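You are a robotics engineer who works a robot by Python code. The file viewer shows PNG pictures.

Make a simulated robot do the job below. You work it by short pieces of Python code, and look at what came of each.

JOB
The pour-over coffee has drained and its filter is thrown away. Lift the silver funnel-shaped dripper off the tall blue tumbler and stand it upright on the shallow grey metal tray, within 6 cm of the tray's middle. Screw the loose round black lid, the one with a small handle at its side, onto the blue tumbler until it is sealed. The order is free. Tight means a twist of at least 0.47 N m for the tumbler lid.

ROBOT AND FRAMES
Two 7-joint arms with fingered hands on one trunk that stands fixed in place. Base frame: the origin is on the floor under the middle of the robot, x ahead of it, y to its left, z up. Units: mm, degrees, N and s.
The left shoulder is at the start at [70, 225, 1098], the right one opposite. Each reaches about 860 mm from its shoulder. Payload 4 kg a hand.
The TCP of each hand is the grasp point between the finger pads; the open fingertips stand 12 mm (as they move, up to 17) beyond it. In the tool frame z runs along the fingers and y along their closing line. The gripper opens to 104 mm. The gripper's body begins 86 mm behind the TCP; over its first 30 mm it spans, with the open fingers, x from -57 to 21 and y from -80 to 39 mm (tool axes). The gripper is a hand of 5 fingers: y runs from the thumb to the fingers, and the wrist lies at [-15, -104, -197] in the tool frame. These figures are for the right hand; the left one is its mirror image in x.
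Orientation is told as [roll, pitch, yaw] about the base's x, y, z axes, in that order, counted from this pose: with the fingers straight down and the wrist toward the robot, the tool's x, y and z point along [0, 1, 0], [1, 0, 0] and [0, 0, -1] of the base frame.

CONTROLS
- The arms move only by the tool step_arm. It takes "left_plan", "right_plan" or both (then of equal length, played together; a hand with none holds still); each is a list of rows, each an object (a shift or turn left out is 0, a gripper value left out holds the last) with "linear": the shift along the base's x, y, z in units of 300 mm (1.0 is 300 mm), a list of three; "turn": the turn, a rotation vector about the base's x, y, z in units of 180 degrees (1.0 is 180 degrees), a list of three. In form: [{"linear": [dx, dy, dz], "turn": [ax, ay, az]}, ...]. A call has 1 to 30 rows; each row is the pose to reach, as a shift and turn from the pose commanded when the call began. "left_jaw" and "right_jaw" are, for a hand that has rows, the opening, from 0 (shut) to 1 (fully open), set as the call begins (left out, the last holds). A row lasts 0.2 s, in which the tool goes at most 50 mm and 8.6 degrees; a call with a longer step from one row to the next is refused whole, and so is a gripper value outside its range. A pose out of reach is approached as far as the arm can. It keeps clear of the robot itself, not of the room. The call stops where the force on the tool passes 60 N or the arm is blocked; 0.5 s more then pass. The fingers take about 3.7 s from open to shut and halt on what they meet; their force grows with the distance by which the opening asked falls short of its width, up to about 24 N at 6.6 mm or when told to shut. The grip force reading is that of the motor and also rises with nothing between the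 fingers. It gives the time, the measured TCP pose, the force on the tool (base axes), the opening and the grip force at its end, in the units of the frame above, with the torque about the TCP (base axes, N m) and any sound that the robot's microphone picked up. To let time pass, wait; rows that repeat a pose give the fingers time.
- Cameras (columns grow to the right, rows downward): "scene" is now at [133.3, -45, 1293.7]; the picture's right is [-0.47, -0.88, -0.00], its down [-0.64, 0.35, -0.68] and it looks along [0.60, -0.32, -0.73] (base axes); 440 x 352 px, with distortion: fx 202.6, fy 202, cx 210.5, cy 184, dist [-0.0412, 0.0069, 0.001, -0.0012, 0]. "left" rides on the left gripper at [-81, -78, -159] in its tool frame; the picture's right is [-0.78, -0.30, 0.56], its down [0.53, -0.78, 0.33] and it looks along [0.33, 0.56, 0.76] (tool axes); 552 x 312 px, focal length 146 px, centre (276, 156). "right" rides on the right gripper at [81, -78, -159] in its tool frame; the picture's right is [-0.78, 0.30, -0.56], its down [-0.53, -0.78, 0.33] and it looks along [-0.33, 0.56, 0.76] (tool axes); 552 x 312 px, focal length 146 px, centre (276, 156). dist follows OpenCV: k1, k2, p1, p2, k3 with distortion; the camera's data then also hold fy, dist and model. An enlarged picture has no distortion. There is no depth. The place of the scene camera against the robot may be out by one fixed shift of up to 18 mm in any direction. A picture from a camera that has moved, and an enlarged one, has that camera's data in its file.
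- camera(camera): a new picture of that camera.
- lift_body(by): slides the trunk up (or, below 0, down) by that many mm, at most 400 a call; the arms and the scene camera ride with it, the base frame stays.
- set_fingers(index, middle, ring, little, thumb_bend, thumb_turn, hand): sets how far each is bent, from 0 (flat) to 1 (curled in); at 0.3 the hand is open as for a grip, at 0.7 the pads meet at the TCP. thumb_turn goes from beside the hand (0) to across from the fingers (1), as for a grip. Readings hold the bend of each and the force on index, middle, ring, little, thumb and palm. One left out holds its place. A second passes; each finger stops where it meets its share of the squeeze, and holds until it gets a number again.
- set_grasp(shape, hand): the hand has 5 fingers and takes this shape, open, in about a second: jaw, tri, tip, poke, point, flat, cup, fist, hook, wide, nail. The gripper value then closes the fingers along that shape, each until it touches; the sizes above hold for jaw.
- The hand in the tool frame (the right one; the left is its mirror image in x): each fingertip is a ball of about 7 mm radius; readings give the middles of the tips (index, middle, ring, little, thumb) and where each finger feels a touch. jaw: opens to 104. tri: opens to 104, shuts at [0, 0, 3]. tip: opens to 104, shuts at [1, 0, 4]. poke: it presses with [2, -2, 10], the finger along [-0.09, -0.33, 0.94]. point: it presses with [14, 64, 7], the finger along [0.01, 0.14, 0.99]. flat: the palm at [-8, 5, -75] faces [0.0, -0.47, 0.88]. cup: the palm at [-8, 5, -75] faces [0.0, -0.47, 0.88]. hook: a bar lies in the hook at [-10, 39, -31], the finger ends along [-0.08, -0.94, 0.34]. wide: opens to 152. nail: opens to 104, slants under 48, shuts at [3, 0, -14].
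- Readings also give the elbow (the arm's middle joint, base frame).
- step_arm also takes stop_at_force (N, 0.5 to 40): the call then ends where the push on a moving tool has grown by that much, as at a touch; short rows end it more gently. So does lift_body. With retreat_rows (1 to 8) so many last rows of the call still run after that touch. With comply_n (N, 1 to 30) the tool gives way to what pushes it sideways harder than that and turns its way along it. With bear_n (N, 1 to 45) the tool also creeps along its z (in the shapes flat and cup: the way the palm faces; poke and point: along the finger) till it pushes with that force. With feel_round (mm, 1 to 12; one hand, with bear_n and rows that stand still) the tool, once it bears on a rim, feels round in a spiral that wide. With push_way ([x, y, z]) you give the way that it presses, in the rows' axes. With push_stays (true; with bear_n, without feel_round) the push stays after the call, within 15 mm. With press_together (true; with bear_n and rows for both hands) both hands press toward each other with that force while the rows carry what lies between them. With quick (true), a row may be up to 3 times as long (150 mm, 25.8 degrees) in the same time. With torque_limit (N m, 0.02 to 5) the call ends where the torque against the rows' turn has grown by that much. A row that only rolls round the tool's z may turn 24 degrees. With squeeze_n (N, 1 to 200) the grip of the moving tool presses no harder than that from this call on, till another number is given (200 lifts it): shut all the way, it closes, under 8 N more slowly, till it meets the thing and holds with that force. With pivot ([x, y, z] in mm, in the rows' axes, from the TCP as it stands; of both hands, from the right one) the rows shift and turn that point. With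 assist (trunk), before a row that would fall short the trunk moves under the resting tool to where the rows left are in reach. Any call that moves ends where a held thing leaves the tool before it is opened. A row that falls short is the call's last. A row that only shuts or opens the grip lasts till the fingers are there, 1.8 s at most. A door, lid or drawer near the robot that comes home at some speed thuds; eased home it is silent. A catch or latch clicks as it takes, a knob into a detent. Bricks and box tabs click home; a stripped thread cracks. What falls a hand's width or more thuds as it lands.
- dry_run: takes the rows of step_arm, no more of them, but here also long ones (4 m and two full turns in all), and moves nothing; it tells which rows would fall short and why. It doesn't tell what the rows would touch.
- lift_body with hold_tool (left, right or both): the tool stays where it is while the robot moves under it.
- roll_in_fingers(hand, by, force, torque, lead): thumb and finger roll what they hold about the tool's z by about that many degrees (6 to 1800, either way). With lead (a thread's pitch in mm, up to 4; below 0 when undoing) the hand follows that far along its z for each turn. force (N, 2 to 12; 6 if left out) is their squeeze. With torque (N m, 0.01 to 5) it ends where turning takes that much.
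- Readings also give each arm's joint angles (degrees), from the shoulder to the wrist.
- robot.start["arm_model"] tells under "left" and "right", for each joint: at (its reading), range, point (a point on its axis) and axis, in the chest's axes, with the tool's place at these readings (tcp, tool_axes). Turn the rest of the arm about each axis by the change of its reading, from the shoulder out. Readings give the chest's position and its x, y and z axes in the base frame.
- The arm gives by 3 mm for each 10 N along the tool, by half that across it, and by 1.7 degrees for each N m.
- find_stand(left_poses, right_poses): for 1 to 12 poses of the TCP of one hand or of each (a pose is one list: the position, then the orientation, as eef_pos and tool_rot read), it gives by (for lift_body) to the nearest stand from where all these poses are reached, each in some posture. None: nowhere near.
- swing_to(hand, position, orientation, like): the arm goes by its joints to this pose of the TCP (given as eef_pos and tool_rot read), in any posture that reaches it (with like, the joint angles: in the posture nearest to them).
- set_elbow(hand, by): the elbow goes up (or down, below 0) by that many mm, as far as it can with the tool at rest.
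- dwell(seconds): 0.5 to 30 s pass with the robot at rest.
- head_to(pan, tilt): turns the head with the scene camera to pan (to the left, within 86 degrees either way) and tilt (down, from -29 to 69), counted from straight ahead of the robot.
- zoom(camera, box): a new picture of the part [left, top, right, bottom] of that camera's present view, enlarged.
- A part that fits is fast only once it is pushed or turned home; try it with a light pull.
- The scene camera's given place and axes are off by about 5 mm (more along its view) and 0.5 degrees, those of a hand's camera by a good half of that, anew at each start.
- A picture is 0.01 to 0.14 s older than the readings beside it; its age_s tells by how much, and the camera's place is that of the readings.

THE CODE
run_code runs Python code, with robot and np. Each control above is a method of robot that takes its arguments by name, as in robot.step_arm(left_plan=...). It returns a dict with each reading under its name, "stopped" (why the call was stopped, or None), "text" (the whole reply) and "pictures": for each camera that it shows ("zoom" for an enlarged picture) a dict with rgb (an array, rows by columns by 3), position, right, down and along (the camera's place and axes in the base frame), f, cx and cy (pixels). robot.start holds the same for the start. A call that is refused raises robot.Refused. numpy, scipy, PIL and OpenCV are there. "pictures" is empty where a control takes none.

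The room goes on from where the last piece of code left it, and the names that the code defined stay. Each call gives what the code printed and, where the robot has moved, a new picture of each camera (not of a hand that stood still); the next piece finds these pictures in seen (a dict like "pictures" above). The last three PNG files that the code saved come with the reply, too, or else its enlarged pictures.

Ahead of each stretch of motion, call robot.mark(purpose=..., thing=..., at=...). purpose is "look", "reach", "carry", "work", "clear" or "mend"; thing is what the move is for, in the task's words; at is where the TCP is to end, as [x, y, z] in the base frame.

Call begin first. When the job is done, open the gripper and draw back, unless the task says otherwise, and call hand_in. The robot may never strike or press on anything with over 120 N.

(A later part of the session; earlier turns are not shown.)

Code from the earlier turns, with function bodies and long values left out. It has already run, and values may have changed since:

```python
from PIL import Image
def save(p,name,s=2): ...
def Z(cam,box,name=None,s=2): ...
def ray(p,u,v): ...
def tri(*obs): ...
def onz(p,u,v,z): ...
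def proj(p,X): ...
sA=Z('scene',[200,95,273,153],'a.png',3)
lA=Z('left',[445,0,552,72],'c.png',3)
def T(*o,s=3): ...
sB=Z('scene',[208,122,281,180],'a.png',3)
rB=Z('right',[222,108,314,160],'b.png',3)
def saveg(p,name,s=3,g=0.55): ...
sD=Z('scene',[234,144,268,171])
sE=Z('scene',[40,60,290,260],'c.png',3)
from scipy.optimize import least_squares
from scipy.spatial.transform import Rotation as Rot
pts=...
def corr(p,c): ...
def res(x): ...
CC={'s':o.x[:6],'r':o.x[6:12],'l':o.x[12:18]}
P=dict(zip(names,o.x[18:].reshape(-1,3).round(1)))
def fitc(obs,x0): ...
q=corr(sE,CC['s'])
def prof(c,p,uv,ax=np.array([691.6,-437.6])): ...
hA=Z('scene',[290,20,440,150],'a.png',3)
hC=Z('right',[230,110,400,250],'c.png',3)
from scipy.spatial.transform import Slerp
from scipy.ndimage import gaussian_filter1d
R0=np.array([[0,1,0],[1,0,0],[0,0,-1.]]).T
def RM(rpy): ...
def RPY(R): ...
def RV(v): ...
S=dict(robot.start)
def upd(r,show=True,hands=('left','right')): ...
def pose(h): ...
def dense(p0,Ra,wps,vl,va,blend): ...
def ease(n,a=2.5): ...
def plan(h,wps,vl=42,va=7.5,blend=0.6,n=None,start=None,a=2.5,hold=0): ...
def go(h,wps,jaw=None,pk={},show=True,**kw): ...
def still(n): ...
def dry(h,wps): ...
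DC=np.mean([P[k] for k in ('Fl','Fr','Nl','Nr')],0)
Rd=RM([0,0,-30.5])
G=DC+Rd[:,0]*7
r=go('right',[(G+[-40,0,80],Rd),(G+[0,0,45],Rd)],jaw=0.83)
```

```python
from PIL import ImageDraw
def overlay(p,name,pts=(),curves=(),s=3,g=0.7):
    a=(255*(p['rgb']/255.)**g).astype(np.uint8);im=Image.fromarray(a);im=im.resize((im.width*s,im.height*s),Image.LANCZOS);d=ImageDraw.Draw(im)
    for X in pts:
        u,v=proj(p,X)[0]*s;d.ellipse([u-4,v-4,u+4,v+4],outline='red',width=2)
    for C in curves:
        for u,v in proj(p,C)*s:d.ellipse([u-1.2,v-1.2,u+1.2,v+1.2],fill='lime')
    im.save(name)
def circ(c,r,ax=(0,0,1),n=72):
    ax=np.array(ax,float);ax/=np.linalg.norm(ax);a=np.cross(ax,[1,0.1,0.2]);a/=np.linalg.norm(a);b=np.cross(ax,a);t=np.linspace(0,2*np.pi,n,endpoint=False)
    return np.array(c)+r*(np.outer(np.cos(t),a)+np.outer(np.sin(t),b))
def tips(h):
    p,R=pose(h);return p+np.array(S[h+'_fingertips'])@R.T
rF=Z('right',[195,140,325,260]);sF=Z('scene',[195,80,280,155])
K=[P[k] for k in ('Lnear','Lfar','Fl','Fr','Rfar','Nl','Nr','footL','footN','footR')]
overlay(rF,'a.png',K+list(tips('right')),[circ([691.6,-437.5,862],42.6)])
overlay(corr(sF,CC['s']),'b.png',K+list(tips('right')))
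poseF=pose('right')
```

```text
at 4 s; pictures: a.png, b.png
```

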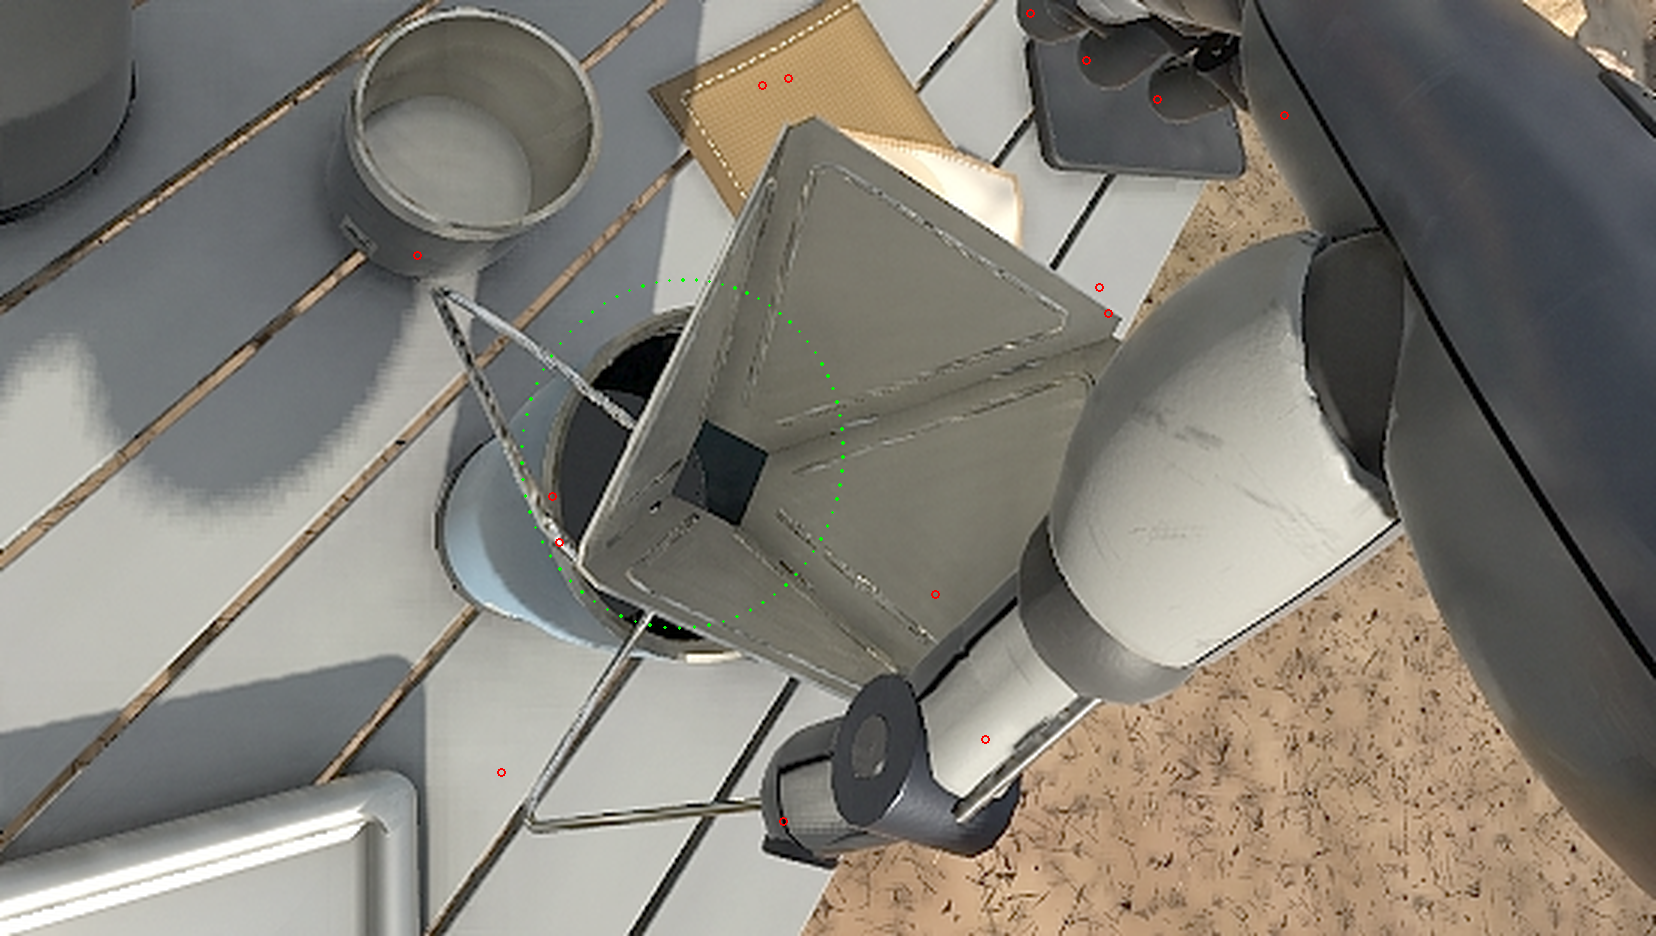

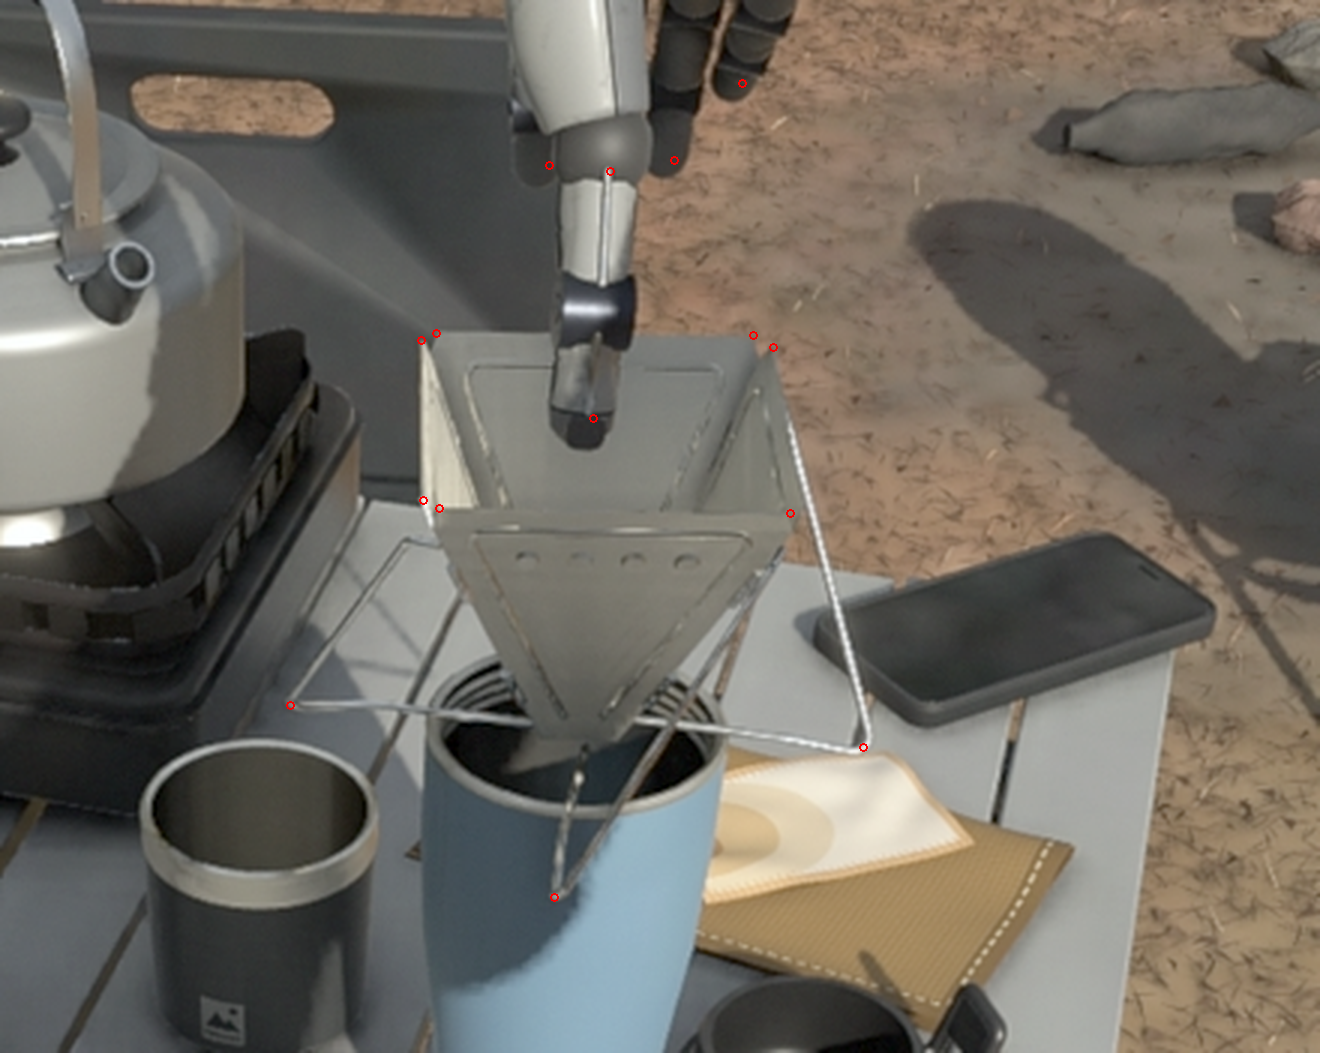

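```python
def corr(p,c):
    q=dict(p);B=np.array([p['right'],p['down'],p['along']],float).T
    q['position']=np.array(p['position'])+B@c[:3];B2=B@RV(c[3:6])
    q['right'],q['down'],q['along']=B2.T
    return q
for n,uv in {'Lfar':(785,128),'Fl':(815,118),'Fr':(1122,318),'Lnear':(583,543),'footL':(436,291),'footN':(531,828)}.items(): pts[n].append(('r',rF,*uv))
pts['st2']=[('l',lA,233,797),('r',rF,686,98)]
pts['pouch']=[('s',sA,349,829),('r',rF,648,92)]
tp=tips('right')
known=[('s',sF,536,160,tp[0]),('s',sF,666,155,tp[2]),('s',sF,735,80,tp[3]),('s',sF,586,424,tp[4]),('r',rF,1105,57,tp[1]),('r',rF,1176,93,tp[2]),('r',rF,1045,12,tp[0])]
def BA(wk=1):
    names=list(pts);X0=np.array([tri(*[(p,u/3,v/3) for _,p,u,v in pts[n]])[0] for n in names])
    def res(x):
        C={'s':x[:6],'r':x[6:12],'l':x[12:18]};X=x[18:].reshape(-1,3);r=[]
        for n,Xi in zip(names,X):
            for c,p,u,v in pts[n]:
                r+=list((proj(corr(p,C[c]),Xi)[0]-[u/3,v/3])/max(0.7,p['f']/1200)/(2.5 if n.startswith('tray') else 1))
        for c,p,u,v,Xk in known:
            r+=list(wk*(proj(corr(p,C[c]),Xk)[0]-[u/3,v/3])/p['f']*np.linalg.norm(Xk-p['position'])/2.0)
        r+=list(C['s'][:3]/10)+list(C['s'][3:]/0.5)+list(C['r'][:3]/3)+list(C['r'][3:]/0.3)+list(C['l'][:3]/3)+list(C['l'][3:]/0.3)
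        return np.array(r)
    o=least_squares(res,np.r_[np.zeros(18),X0.ravel()])
    C={'s':o.x[:6],'r':o.x[6:12],'l':o.x[12:18]};print({k:v.round(2) for k,v in C.items()},np.sqrt(np.mean(o.fun**2)),np.abs(o.fun).max())
    return C,dict(zip(names,o.x[18:].reshape(-1,3).round(1)))
for wk in (0,1):
    CC,P=BA(wk);print(np.mean([P[k] for k in ('Fl','Fr','Nl','Nr')],0),P['tabC'],P['h2'])
for n in P:print(n,P[n])
```

```text
{'s': array([-2.48, -7.1 , -3.68, -0.74,  0.12,  0.2 ]), 'r': array([-4.49, -0.4 ,  0.56, -0.01, -0.41,  0.27]), 'l': array([ 0.82, -0.95, -2.95, -0.35,  0.54, -0.13])} 0.5576704169530925 2.489446570257152
[ 683.575 -434.2    956.8  ] [ 286.1 -280.8  701.2] [ 639.5 -578.9  733.2]
{'s': array([-0.94, -8.54, -3.61, -0.73,  0.13,  0.14]), 'r': array([-2.61, -0.13,  0.13, -0.  , -0.41,  0.21]), 'l': array([ 1.51, -1.73, -4.43, -0.35,  0.59, -0.16])} 0.5722374364369794 2.509490407241921
[ 682.975 -435.325  958.5  ] [ 286.  -282.7  703.3] [ 638.9 -579.9  735.6]
Lnear [ 670.9 -374.7  958.2]
Lfar [ 742.1 -416.5  958.1]
Fl [ 744.6 -422.8  957.8]
Fr [ 702.8 -494.8  957.7]
Rfar [ 696.4 -497.5  957. ]
Nl [ 664.  -375.5  959.1]
Nr [ 620.5 -448.2  959.4]
footL [ 730.9 -370.5  867.9]
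footN [ 619.4 -388.   868.2]
footR [ 637.2 -500.   867.6]
botNL [ 678.8 -420.8  871.2]
botNR [ 667.2 -438.6  871.8]
lTL [ 656.2 -410.5  741.1]
lTR [ 649.1 -422.9  741.1]
lBR [ 649.3 -423.1  725.5]
lBL [ 656.8 -411.3  725.4]
clothFL [ 840.8 -573.9  705.5]
tabC [ 286.  -282.7  703.3]
trayL [ 593.8 -147.4  724.4]
trayF [ 602.1 -379.7  724.4]
trayR [ 376.3 -387.9  724.7]
trayN [ 368.5 -154.6  728.4]
h1 [ 637.2 -571.   712. ]
h2 [ 638.9 -579.9  735.6]
h3 [ 658.9 -583.2  737.3]
h4 [ 664.6 -577.9  709.4]
stitch [ 684.3 -600.9  705.9]
st2 [ 853.7 -503.5  699.3]
pouch [ 854.3 -485.9  701.2]
at 4 s; pictures: none, as the robot has not moved
```

```python
def brief(r,hs):
    print('stopped:',r['stopped'],'clock',r.get('clock'))
    for l in r['text'].split('\n'):
        if l.startswith(('clock','trunk travel','chest axes','head pan')):continue
        if l.startswith(('left','right')) and not l.startswith(hs):continue
        print(' ',l)
Rd=RM([0,0,-30.5]);G=np.array([683.2,-435,944])+Rd[:,0]*7
robot.mark(purpose='reach',thing='dripper',at=G.round().tolist())
r=go('right',[(G,Rd)],jaw=0.76,show=False,pk=dict(vl=20));brief(r,('right',))
rG=Z('right',[195,120,335,260]);sG=Z('scene',[195,80,280,155]);tpG=tips('right')
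K=[P[k] for k in ('Lnear','Lfar','Fl','Fr','Rfar','Nl','Nr','footL','footN','footR')]
overlay(corr(rG,CC['r']),'a.png',K+list(tpG))
overlay(corr(sG,CC['s']),'b.png',K+list(tpG))
```

```text
stopped: None clock 5.3
  right_eef_pos: [685.4, -430.1, 945.0]
  right_tool_rot: [0.2, -0.1, -30.7]
  right_contact_force: [-0.2, 0.0, 0.5]
  right_moment: [0.01, 0.0, -0.02]
  right_gripper_width: 115.3
  right_gripper_force: 0.0
  right_shape: wide
  right_bend: [0.27, 0.27, 0.26, 0.23, 0.17, 0.97]
  right_finger forces: [0.0, 0.1, 0.1, 0.0, 0.0, 0.0]
  right_fingertips: [[5.7, 65.1, 0.3], [-11.1, 65.0, 0.6], [-28.2, 66.0, -2.8], [-43.1, 61.9, -23.1], [0.1, -65.3, -0.9]]
  right_joint angles: [-55.1, 140.4, 31.5, 70.5, 95.2, -45.9, 59.3]
  right_elbow: [294.3, -426.0, 1233.8]
  right joints allow a turn about the tool's z of: [30.0, -60.0]
  chest position: [-0.3, -0.2, 1096.9]
at 5 s; pictures: scene, right, a.png, b.png
```

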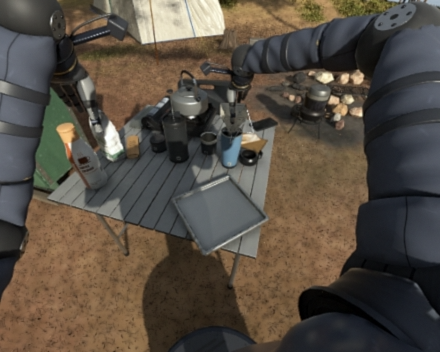

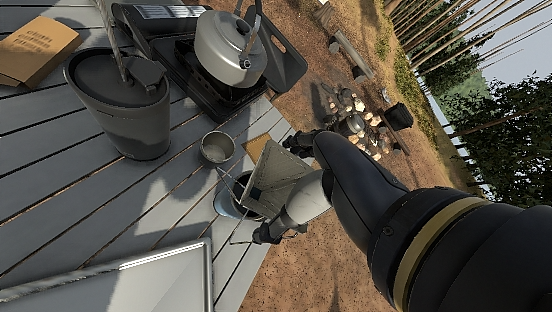

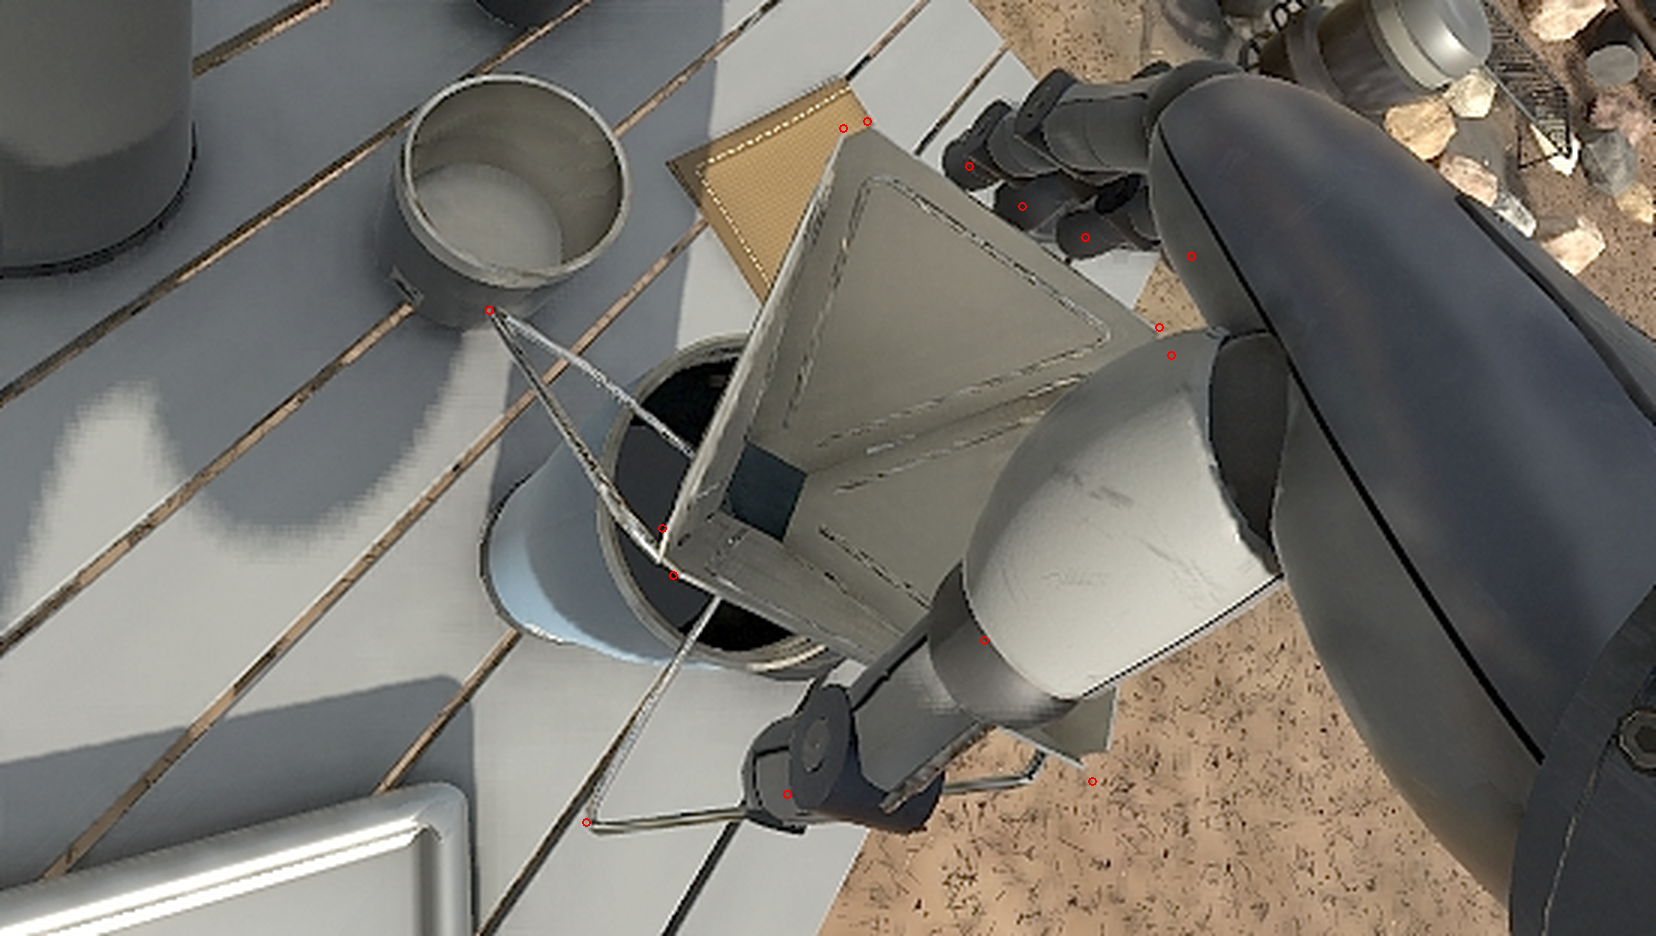

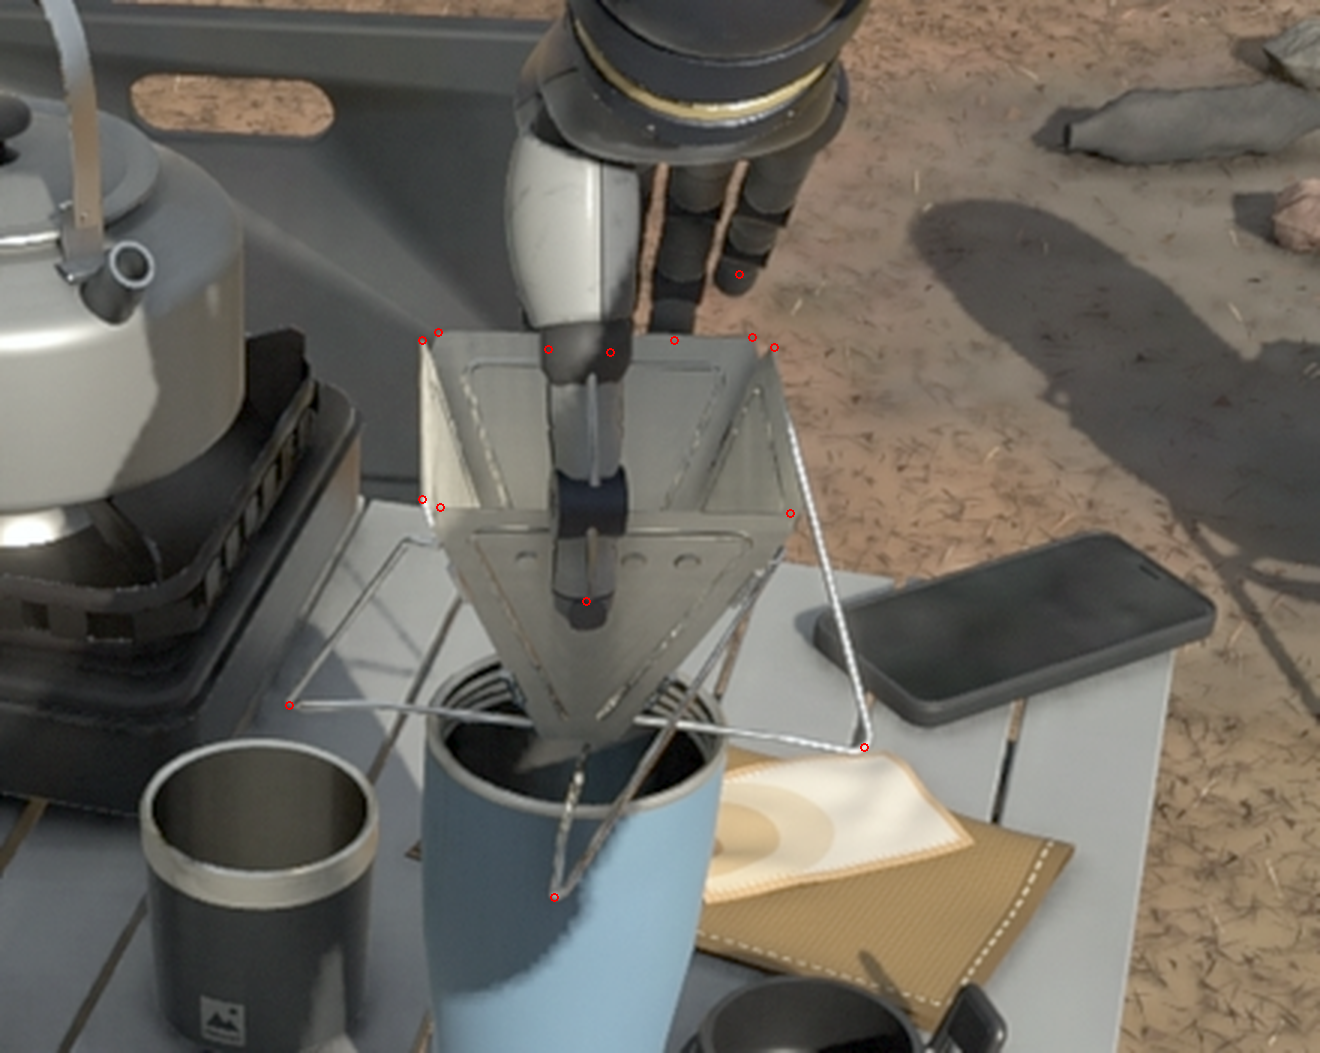

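```python
for n,uv in {'Lfar':(843,137),'Fl':(872,125),'Fr':(1160,335),'Nr':(1080,765),'footL':(491,314),'footN':(590,830),'st2':(700,168),'pouch':(665,163)}.items(): pts[n].append(('r',rG,*uv))
known+=[('r',rG,968,163,tpG[0]),('r',rG,1024,207,tpG[1]),('r',rG,1083,234,tpG[2]),('s',sG,736,277,tpG[3]),('s',sG,585,607,tpG[4])]
CC,P=BA();print(np.mean([P[k] for k in ('Fl','Fr','Nl','Nr')],0),P['tabC'],P['h2'],P['pouch'])
r=upd(robot.step_arm(right_plan=still(2),right_jaw=0.53,squeeze_n=10),False);brief(r,('right',))
```

```text
{'s': array([-1.87, -8.72, -4.04, -0.79,  0.3 , -0.05]), 'r': array([-2.6 , -0.82, -1.08, -0.17, -0.34,  0.03]), 'l': array([ 0.9 , -0.23, -4.57, -0.48,  0.79, -0.34])} 0.691858181900733 2.6440052670203857
[ 682.85  -435.575  958.3  ] [ 284.5 -283.7  704.2] [ 637.9 -581.   736. ] [ 853.3 -486.4  700.8]
stopped: None clock 7.0
  right_eef_pos: [685.9, -430.3, 945.7]
  right_tool_rot: [0.0, 0.3, -30.7]
  right_contact_force: [0.1, 0.6, 2.9]
  right_mean force: [-0.62, 0.28, 1.09]
  right_moment: [0.13, 0.14, 0.0]
  right_gripper_width: 94.8
  right_gripper_force: 10.4
  right_shape: wide
  right_bend: [0.3, 0.39, 0.37, 0.32, 0.14, 0.97]
  right_finger forces: [8.8, 3.1, 1.7, 0.1, 14.6, 0.0]
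  right_fingertips: [[5.4, 59.0, 3.5], [-10.6, 47.8, 3.7], [-27.7, 50.4, 0.1], [-43.4, 56.6, -19.4], [0.7, -60.1, 0.8]]
  right_touch: [[7.1, 49.2, -11.5], [-10.5, 43.3, 1.7], [-28.9, 47.0, -9.2], -, [1.3, -49.6, -10.9]]
  right_joint angles: [-55.2, 140.6, 31.8, 70.1, 95.8, -46.5, 58.5]
  right_elbow: [294.2, -427.9, 1235.6]
  right joints allow a turn about the tool's z of: [30.0, -60.0]
  chest position: [-0.7, 0.1, 1096.9]
at 7 s; pictures: scene, right
```

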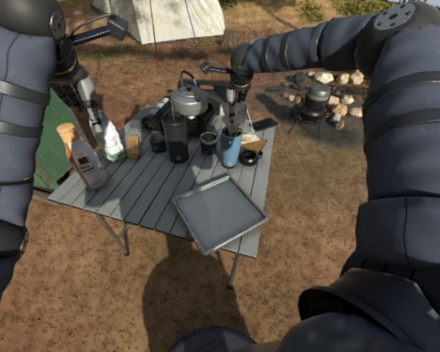

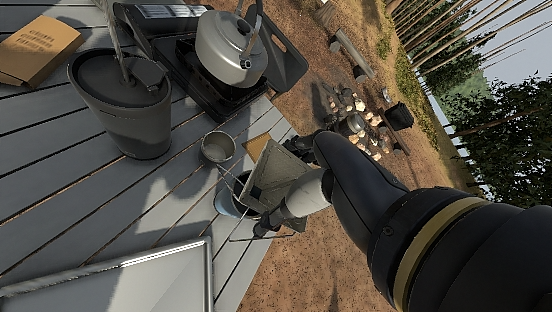

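```python
TC=np.mean([P[k] for k in ('trayL','trayF','trayR','trayN')],0);print(TC)
p0,Rg=pose('right');off=p0-np.array([682.9,-435.5,0]);E=np.array([TC[0]+off[0],TC[1]+off[1],p0[2]-162])
robot.mark(purpose='carry',thing='dripper',at=E.round().tolist())
mid=p0+(E-p0)*0.68;mid[2]=p0[2]+30
r=go('right',[(p0+[0,0,42],None),(mid,None),(E+[0,0,70],None),(E+[0,0,16],None)],show=False,pk=dict(vl=36,blend=0.45));brief(r,('right',))
sH=Z('scene',[160,120,290,260],'a.png',2)
```

```text
[ 483.55  -268.325  725.975]
stopped: stopped in row 5 (right hand): the held thing left the tool; the commanded pose is now the measured one clock 8.3
  right_eef_pos: [640.5, -394.3, 982.0]
  right_tool_rot: [-0.3, -0.3, -30.7]
  right_contact_force: [-0.2, 0.8, -0.6]
  right_moment: [0.0, -0.01, -0.01]
  right_gripper_width: 81.3
  right_gripper_force: 4.3
  right_shape: wide
  right_bend: [0.38, 0.39, 0.39, 0.35, 0.39, 0.98]
  right_finger forces: [0.1, 0.0, 0.0, 0.1, 0.1, 0.1]
  right_fingertips: [[5.7, 49.2, 4.6], [-10.9, 46.2, 4.0], [-27.9, 46.3, 1.7], [-43.0, 55.1, -17.4], [-0.4, -47.6, 4.6]]
  right_joint angles: [-45.2, 136.9, 32.5, 85.7, 88.0, -53.4, 68.7]
  right_elbow: [259.5, -443.8, 1260.2]
  right joints allow a turn about the tool's z of: [60.0, -100.0]
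  chest position: [-0.5, -1.1, 1098.4]
  stopped in row 5 (right hand): the held thing left the tool; the commanded pose is now the measured one
at 8 s; pictures: scene, right, a.png
```

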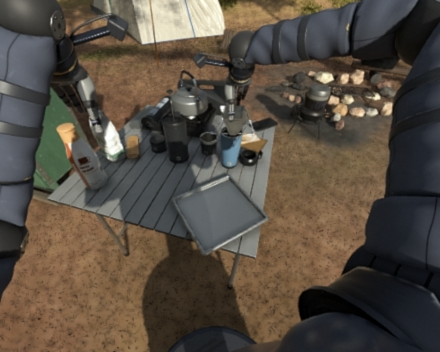

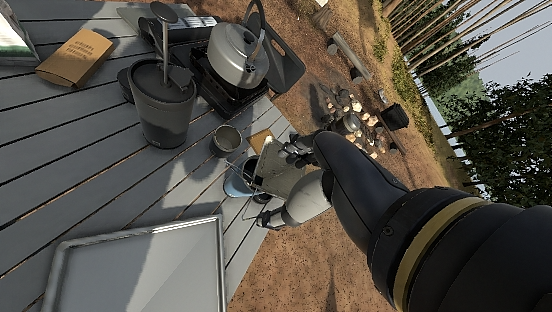

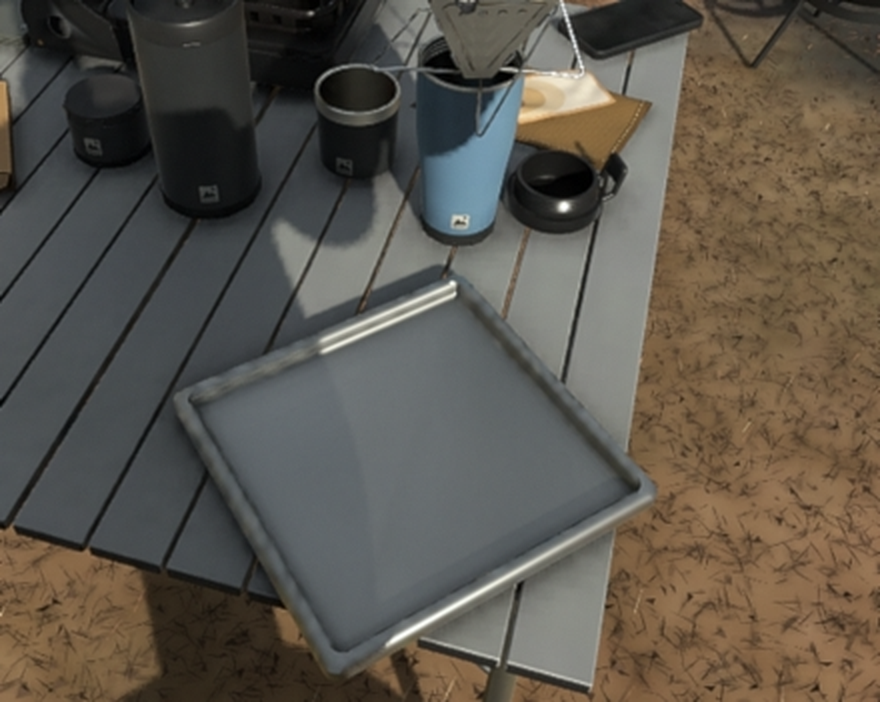

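```python
rI=Z('right',[205,115,335,235]);sI=Z('scene',[195,80,280,155]);lI=Z('left',[432,0,552,100]);tpI=tips('right')
K=[P[k] for k in ('Lnear','Lfar','Fl','Fr','Rfar','Nl','Nr','footL','footN','footR')]
overlay(corr(rI,CC['r']),'a.png',K+list(tpI))
overlay(corr(sI,CC['s']),'b.png',K+list(tpI))
overlay(corr(lI,CC['l']),'c.png',K+list(tpI))
```

```text
at 8 s; pictures: a.png, b.png, c.png
```

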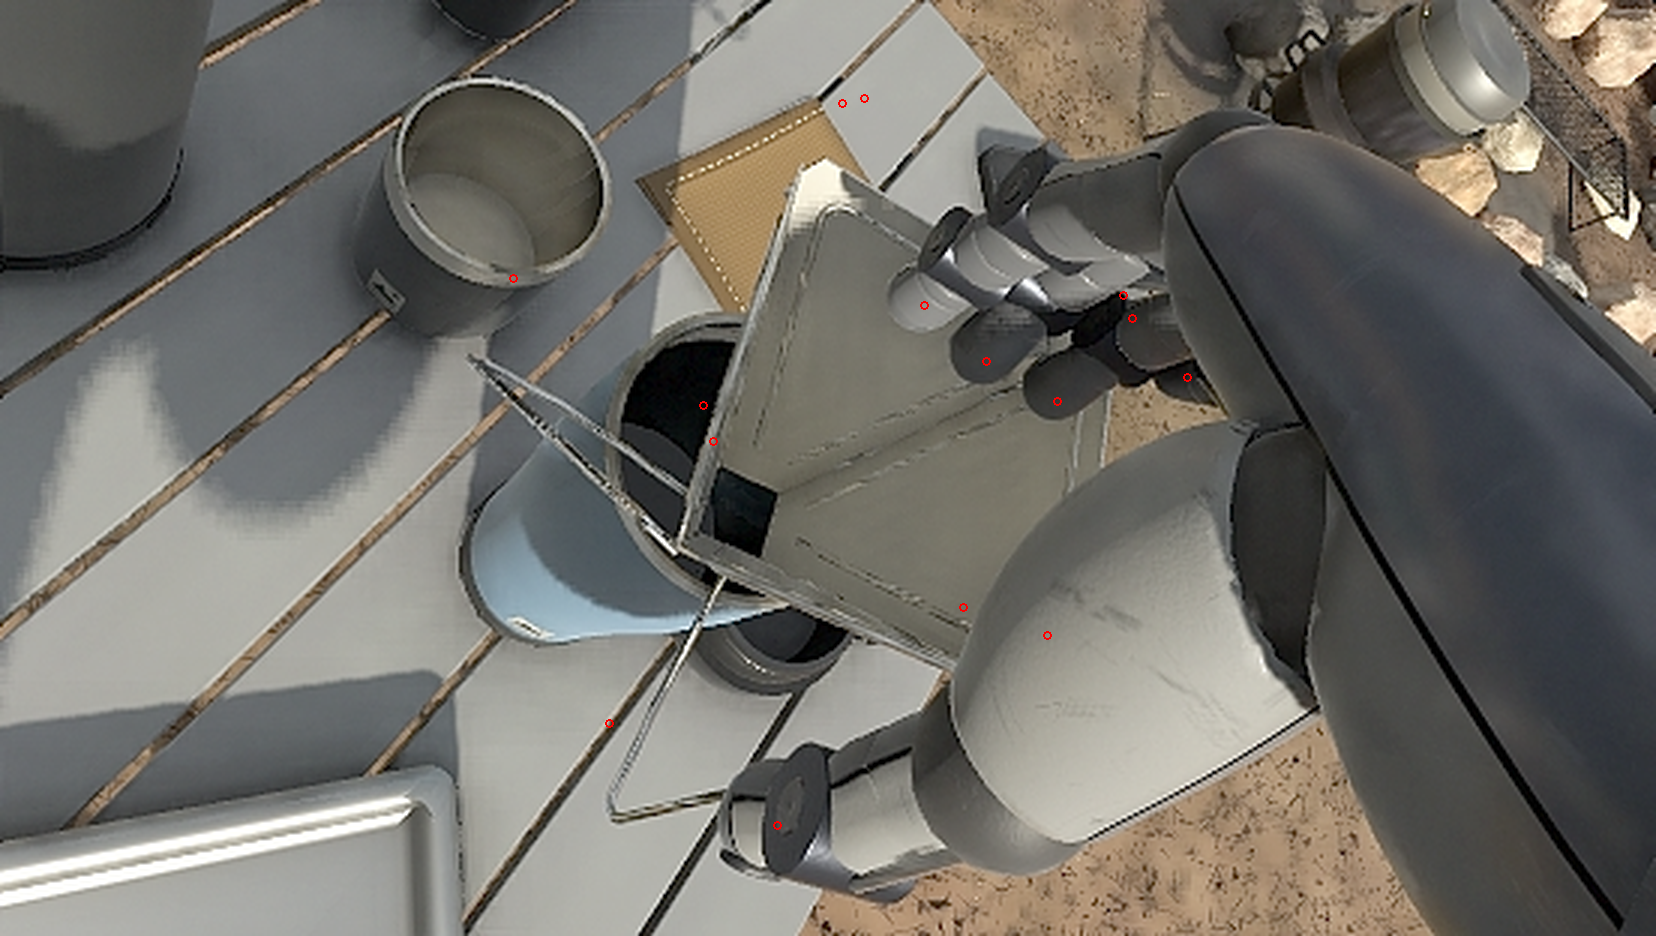

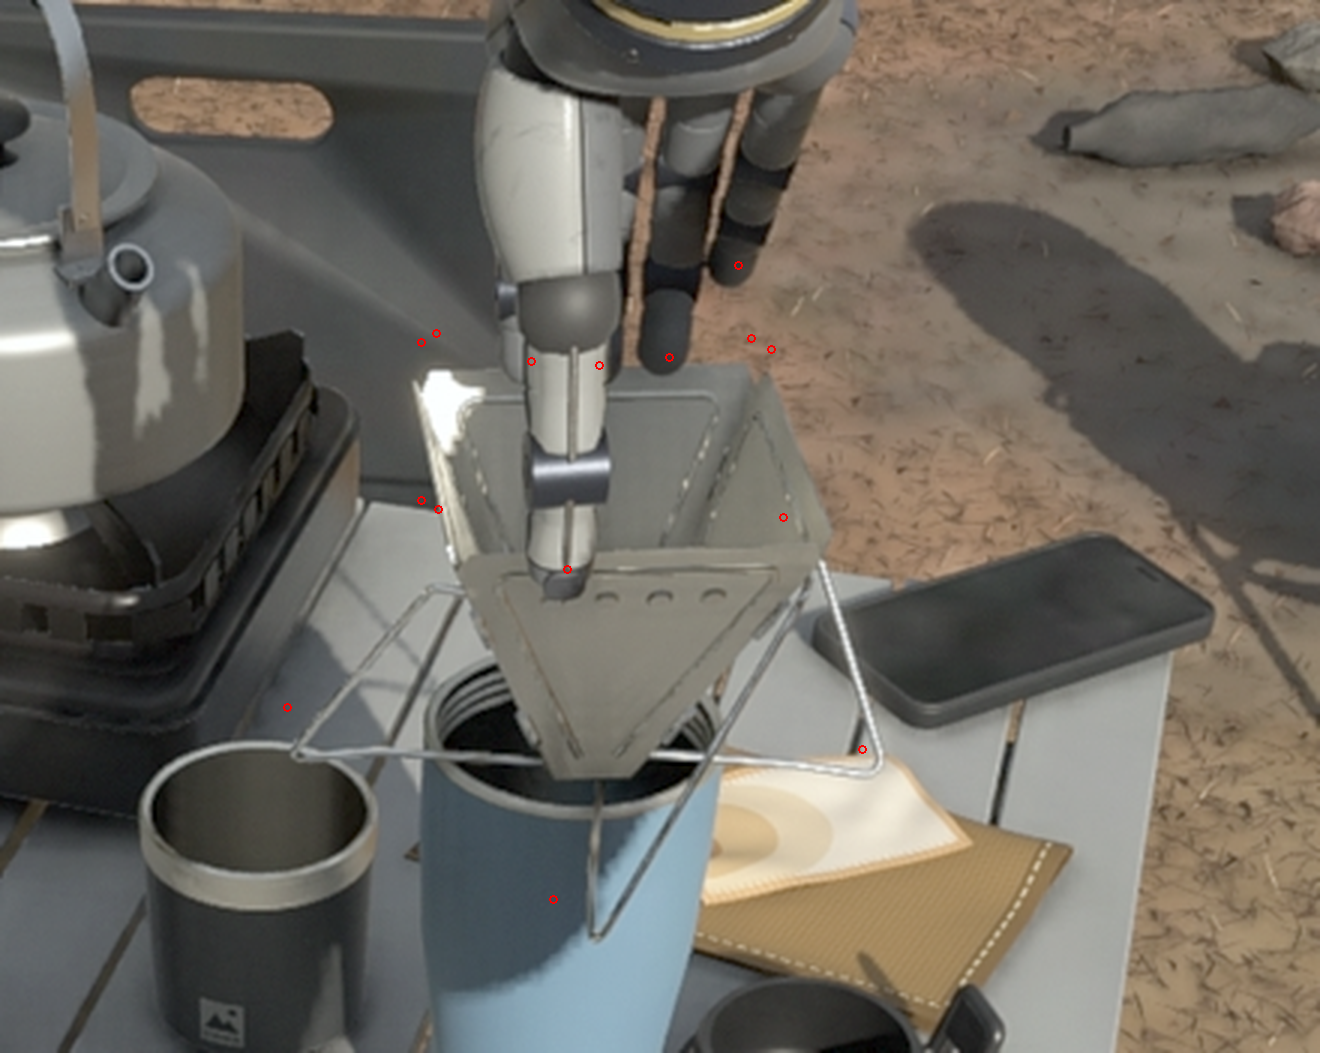

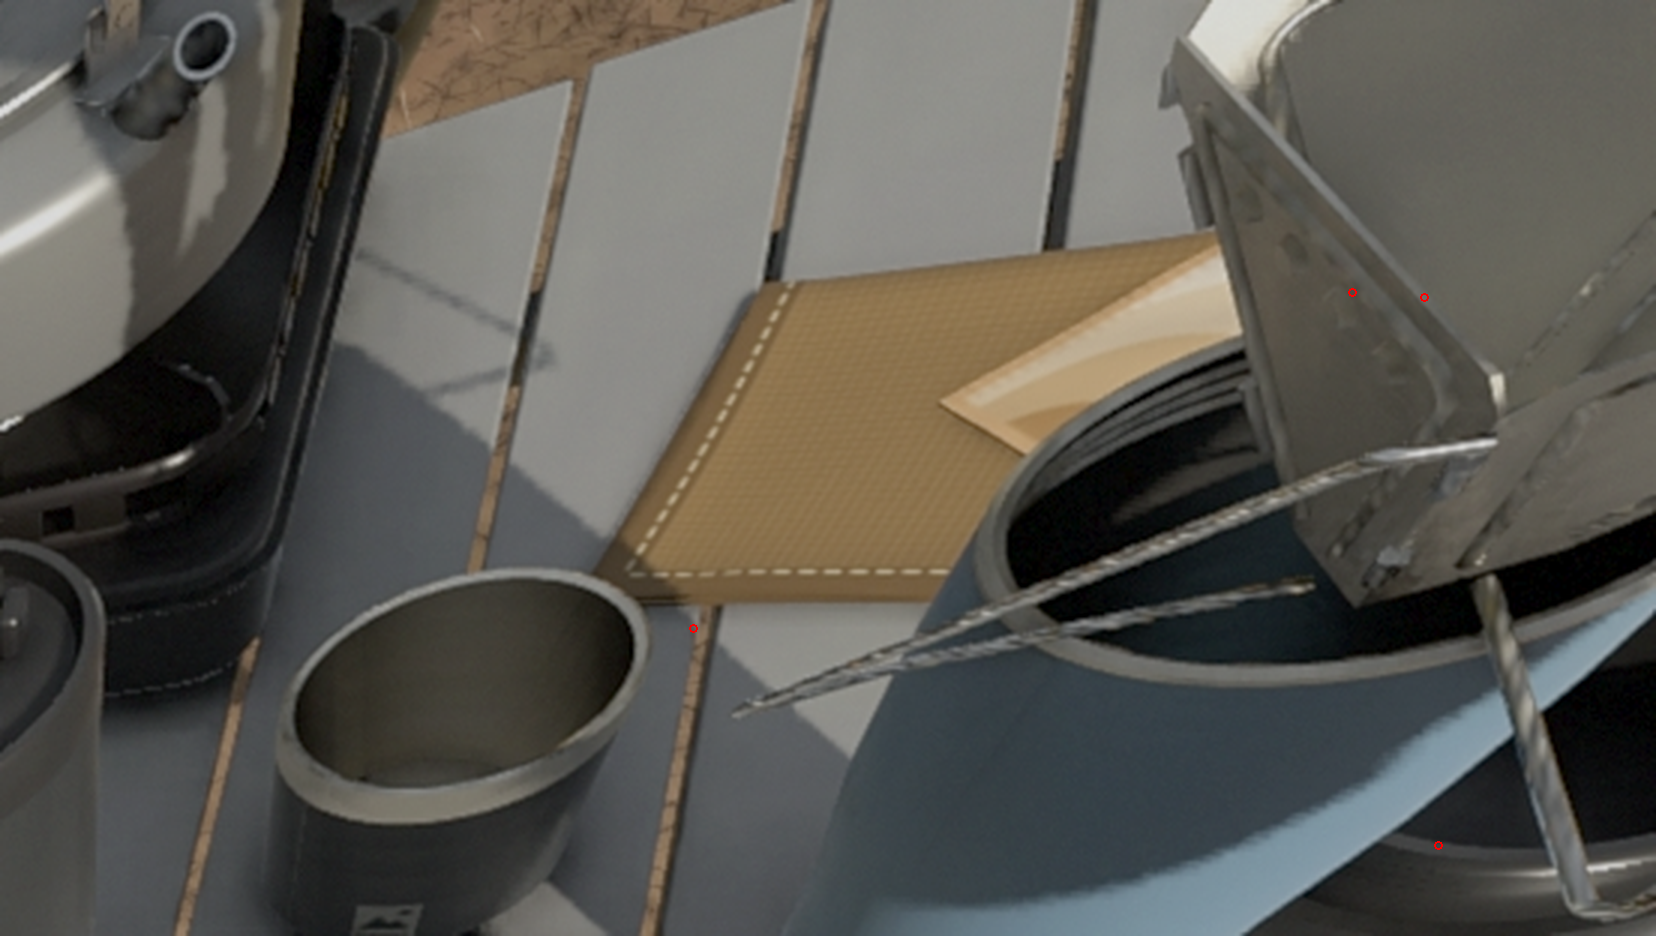

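```python
def TC3(*o): return tri(*[(corr(p,CC[c]),u/3,v/3) for c,p,u,v in o])
D={}
for n,o in {'Lfar':[('s',sI,415,381),('r',rI,798,169),('l',lI,1183,38)],'Lnear':[('s',sI,450,548),('r',rI,684,515),('l',lI,1497,375)],'Fl':[('s',sI,429,371),('r',rI,828,158)],'Nl':[('s',sI,466,556),('r',rI,697,560),('l',lI,1580,373)],'footL':[('s',sI,294,755),('r',rI,470,357),('l',lI,735,713)],'footN':[('s',sI,596,939),('r',rI,612,819),('l',lI,1578,912)]}.items():
    D[n]=TC3(*o);print(n,D[n],D[n][0]-P[n])
q=corr(sI,CC['s'])
for n,uv in {'Nr':(818,546),'Nl':(466,556),'Fr':(745,365),'Fl':(429,371)}.items(): D[n+'z']=onz(q,uv[0]/3,uv[1]/3,958);print(n,D[n+'z'])
# finger geometry in tool frame
def ontool(c,p,u,v,ps,x):
    o,d=ray(corr(p,CC[c]),u/3,v/3);o=ps[1].T@(o-ps[0]);d=ps[1].T@d;return (o+d*(x-o[0])/d[0]).round(1)
ps0=(np.array(robot.start['right_eef_pos']),RM(robot.start['right_tool_rot']))
for n,a,b in [('thumbIPdisc',(560,872),(492,737)),('idxDIP',(222,728),(632,235)),('idxPIP',(272,663),(685,212)),('idxtip',(208,765),(612,257)),('thumbMCP',(600,738),(660,690))]:
    X,e=TC3(('s',hA,*a),('r',hC,*b));print(n,(ps0[1].T@(X-ps0[0])).round(1),e)
for n,uv in {'t_tip_in':(533,955),'t_in2':(533,905),'t_in3':(543,830),'t_in4':(550,770),'t_out':(600,950),'t_out2':(626,860),'belly':(535,640)}.items(): print(n,ontool('s',hA,*uv,ps0,0))
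```

```text
Lfar (array([ 723.3, -403.2,  958.2]), [0.8, 0.8, 0.5]) [-18.1  13.4   0.2]
Lnear (array([ 649.4, -370.2,  957.1]), [0.4, 1.3, 1.0]) [-20.8   4.6  -1.1]
Fl (array([ 726.9, -410.4,  958. ]), [0.1, 0.1]) [-17.3  12.7   0.2]
Nl (array([ 641.8, -370.4,  959.3]), [0.3, 0.4, 0.6]) [-21.3   5.    0. ]
footL (array([ 707.4, -359.4,  868.5]), [0.8, 0.9, 0.4]) [-22.7  11.3   0.9]
footN (array([ 598. , -387.3,  869.5]), [0.7, 0.6, 0.9]) [-20.1   0.9   0.8]
Nr [ 607.4 -448.2  958. ]
Nl [ 643.2 -371.3  958. ]
Fr [ 690.8 -485.2  958. ]
Fl [ 726.9 -410.4  958. ]
thumbIPdisc [ 11.1 -51.  -23.8] [1.0, 1.0]
idxDIP [ 11.2  56.9 -12.9] [2.3, 2.3]
idxPIP [ 13.9  47.6 -37.4] [2.1, 2.1]
idxtip [ 7.5 59.5  0.9] [1.9, 1.9]
thumbMCP [  6.6 -41.8 -54.5] [2.2, 2.2]
t_tip_in [  0.  -50.7   5. ]
t_in2 [  0.  -43.8  -6.9]
t_in3 [  0.  -35.9 -25.3]
t_in4 [  0.  -29.6 -39.4]
t_out [  0.  -64.7  -5.1]
t_out2 [  0.  -57.9 -28.1]
belly [  0.   -9.8 -65.5]
at 8 s; pictures: none, as the robot has not moved
```

```python
Rd=RM([0,-22,-24.7]);Nm=np.array([625,-409.6,958.])
G=Nm+Rd[:,2]*19+Rd[:,0]*10+Rd[:,1]*1.0
robot.mark(purpose='mend',thing='dripper',at=G.round().tolist())
r=go('right',[(G-Rd[:,2]*32,RM([0,-16,-26])),(G,Rd)],jaw=0.16,show=False,pk=dict(vl=20,va=5));brief(r,('right',));print(G)
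rJ=Z('right',[205,125,335,245]);sJ=Z('scene',[195,80,280,155]);tpJ=tips('right')
K=[D[k][0] for k in ('Lfar','Lnear','Fl','Nl','footL','footN')]+[D['Nrz'],D['Frz']]
overlay(corr(rJ,CC['r']),'a.png',K+list(tpJ),s=2)
overlay(corr(sJ,CC['s']),'b.png',K+list(tpJ),s=2)
```

```text
stopped: None clock 10.4
  right_eef_pos: [636.7, -403.3, 940.2]
  right_tool_rot: [0.1, -22.2, -24.7]
  right_contact_force: [-0.2, -0.5, 0.1]
  right_moment: [-0.02, -0.02, -0.02]
  right_gripper_width: 23.3
  right_gripper_force: 0.1
  right_shape: wide
  right_bend: [0.61, 0.61, 0.6, 0.61, 0.61, 1.0]
  right_finger forces: [0.0, 0.1, 0.0, 0.0, 0.0, 0.0]
  right_fingertips: [[6.2, 18.2, 4.3], [-10.3, 19.4, 3.4], [-28.2, 19.2, -0.1], [-43.1, 21.4, -11.7], [-0.1, -20.3, 2.3]]
  right_joint angles: [-46.6, 128.4, 27.2, 104.7, 37.7, -49.2, 104.4]
  right_elbow: [235.9, -481.2, 1232.6]
  right joints allow a turn about the tool's z of: [90.0, -150.0]
  chest position: [-1.4, 0.1, 1098.1]
[ 636.48735477 -403.87653729  940.75811336]
at 10 s; pictures: scene, right, a.png, b.png
```

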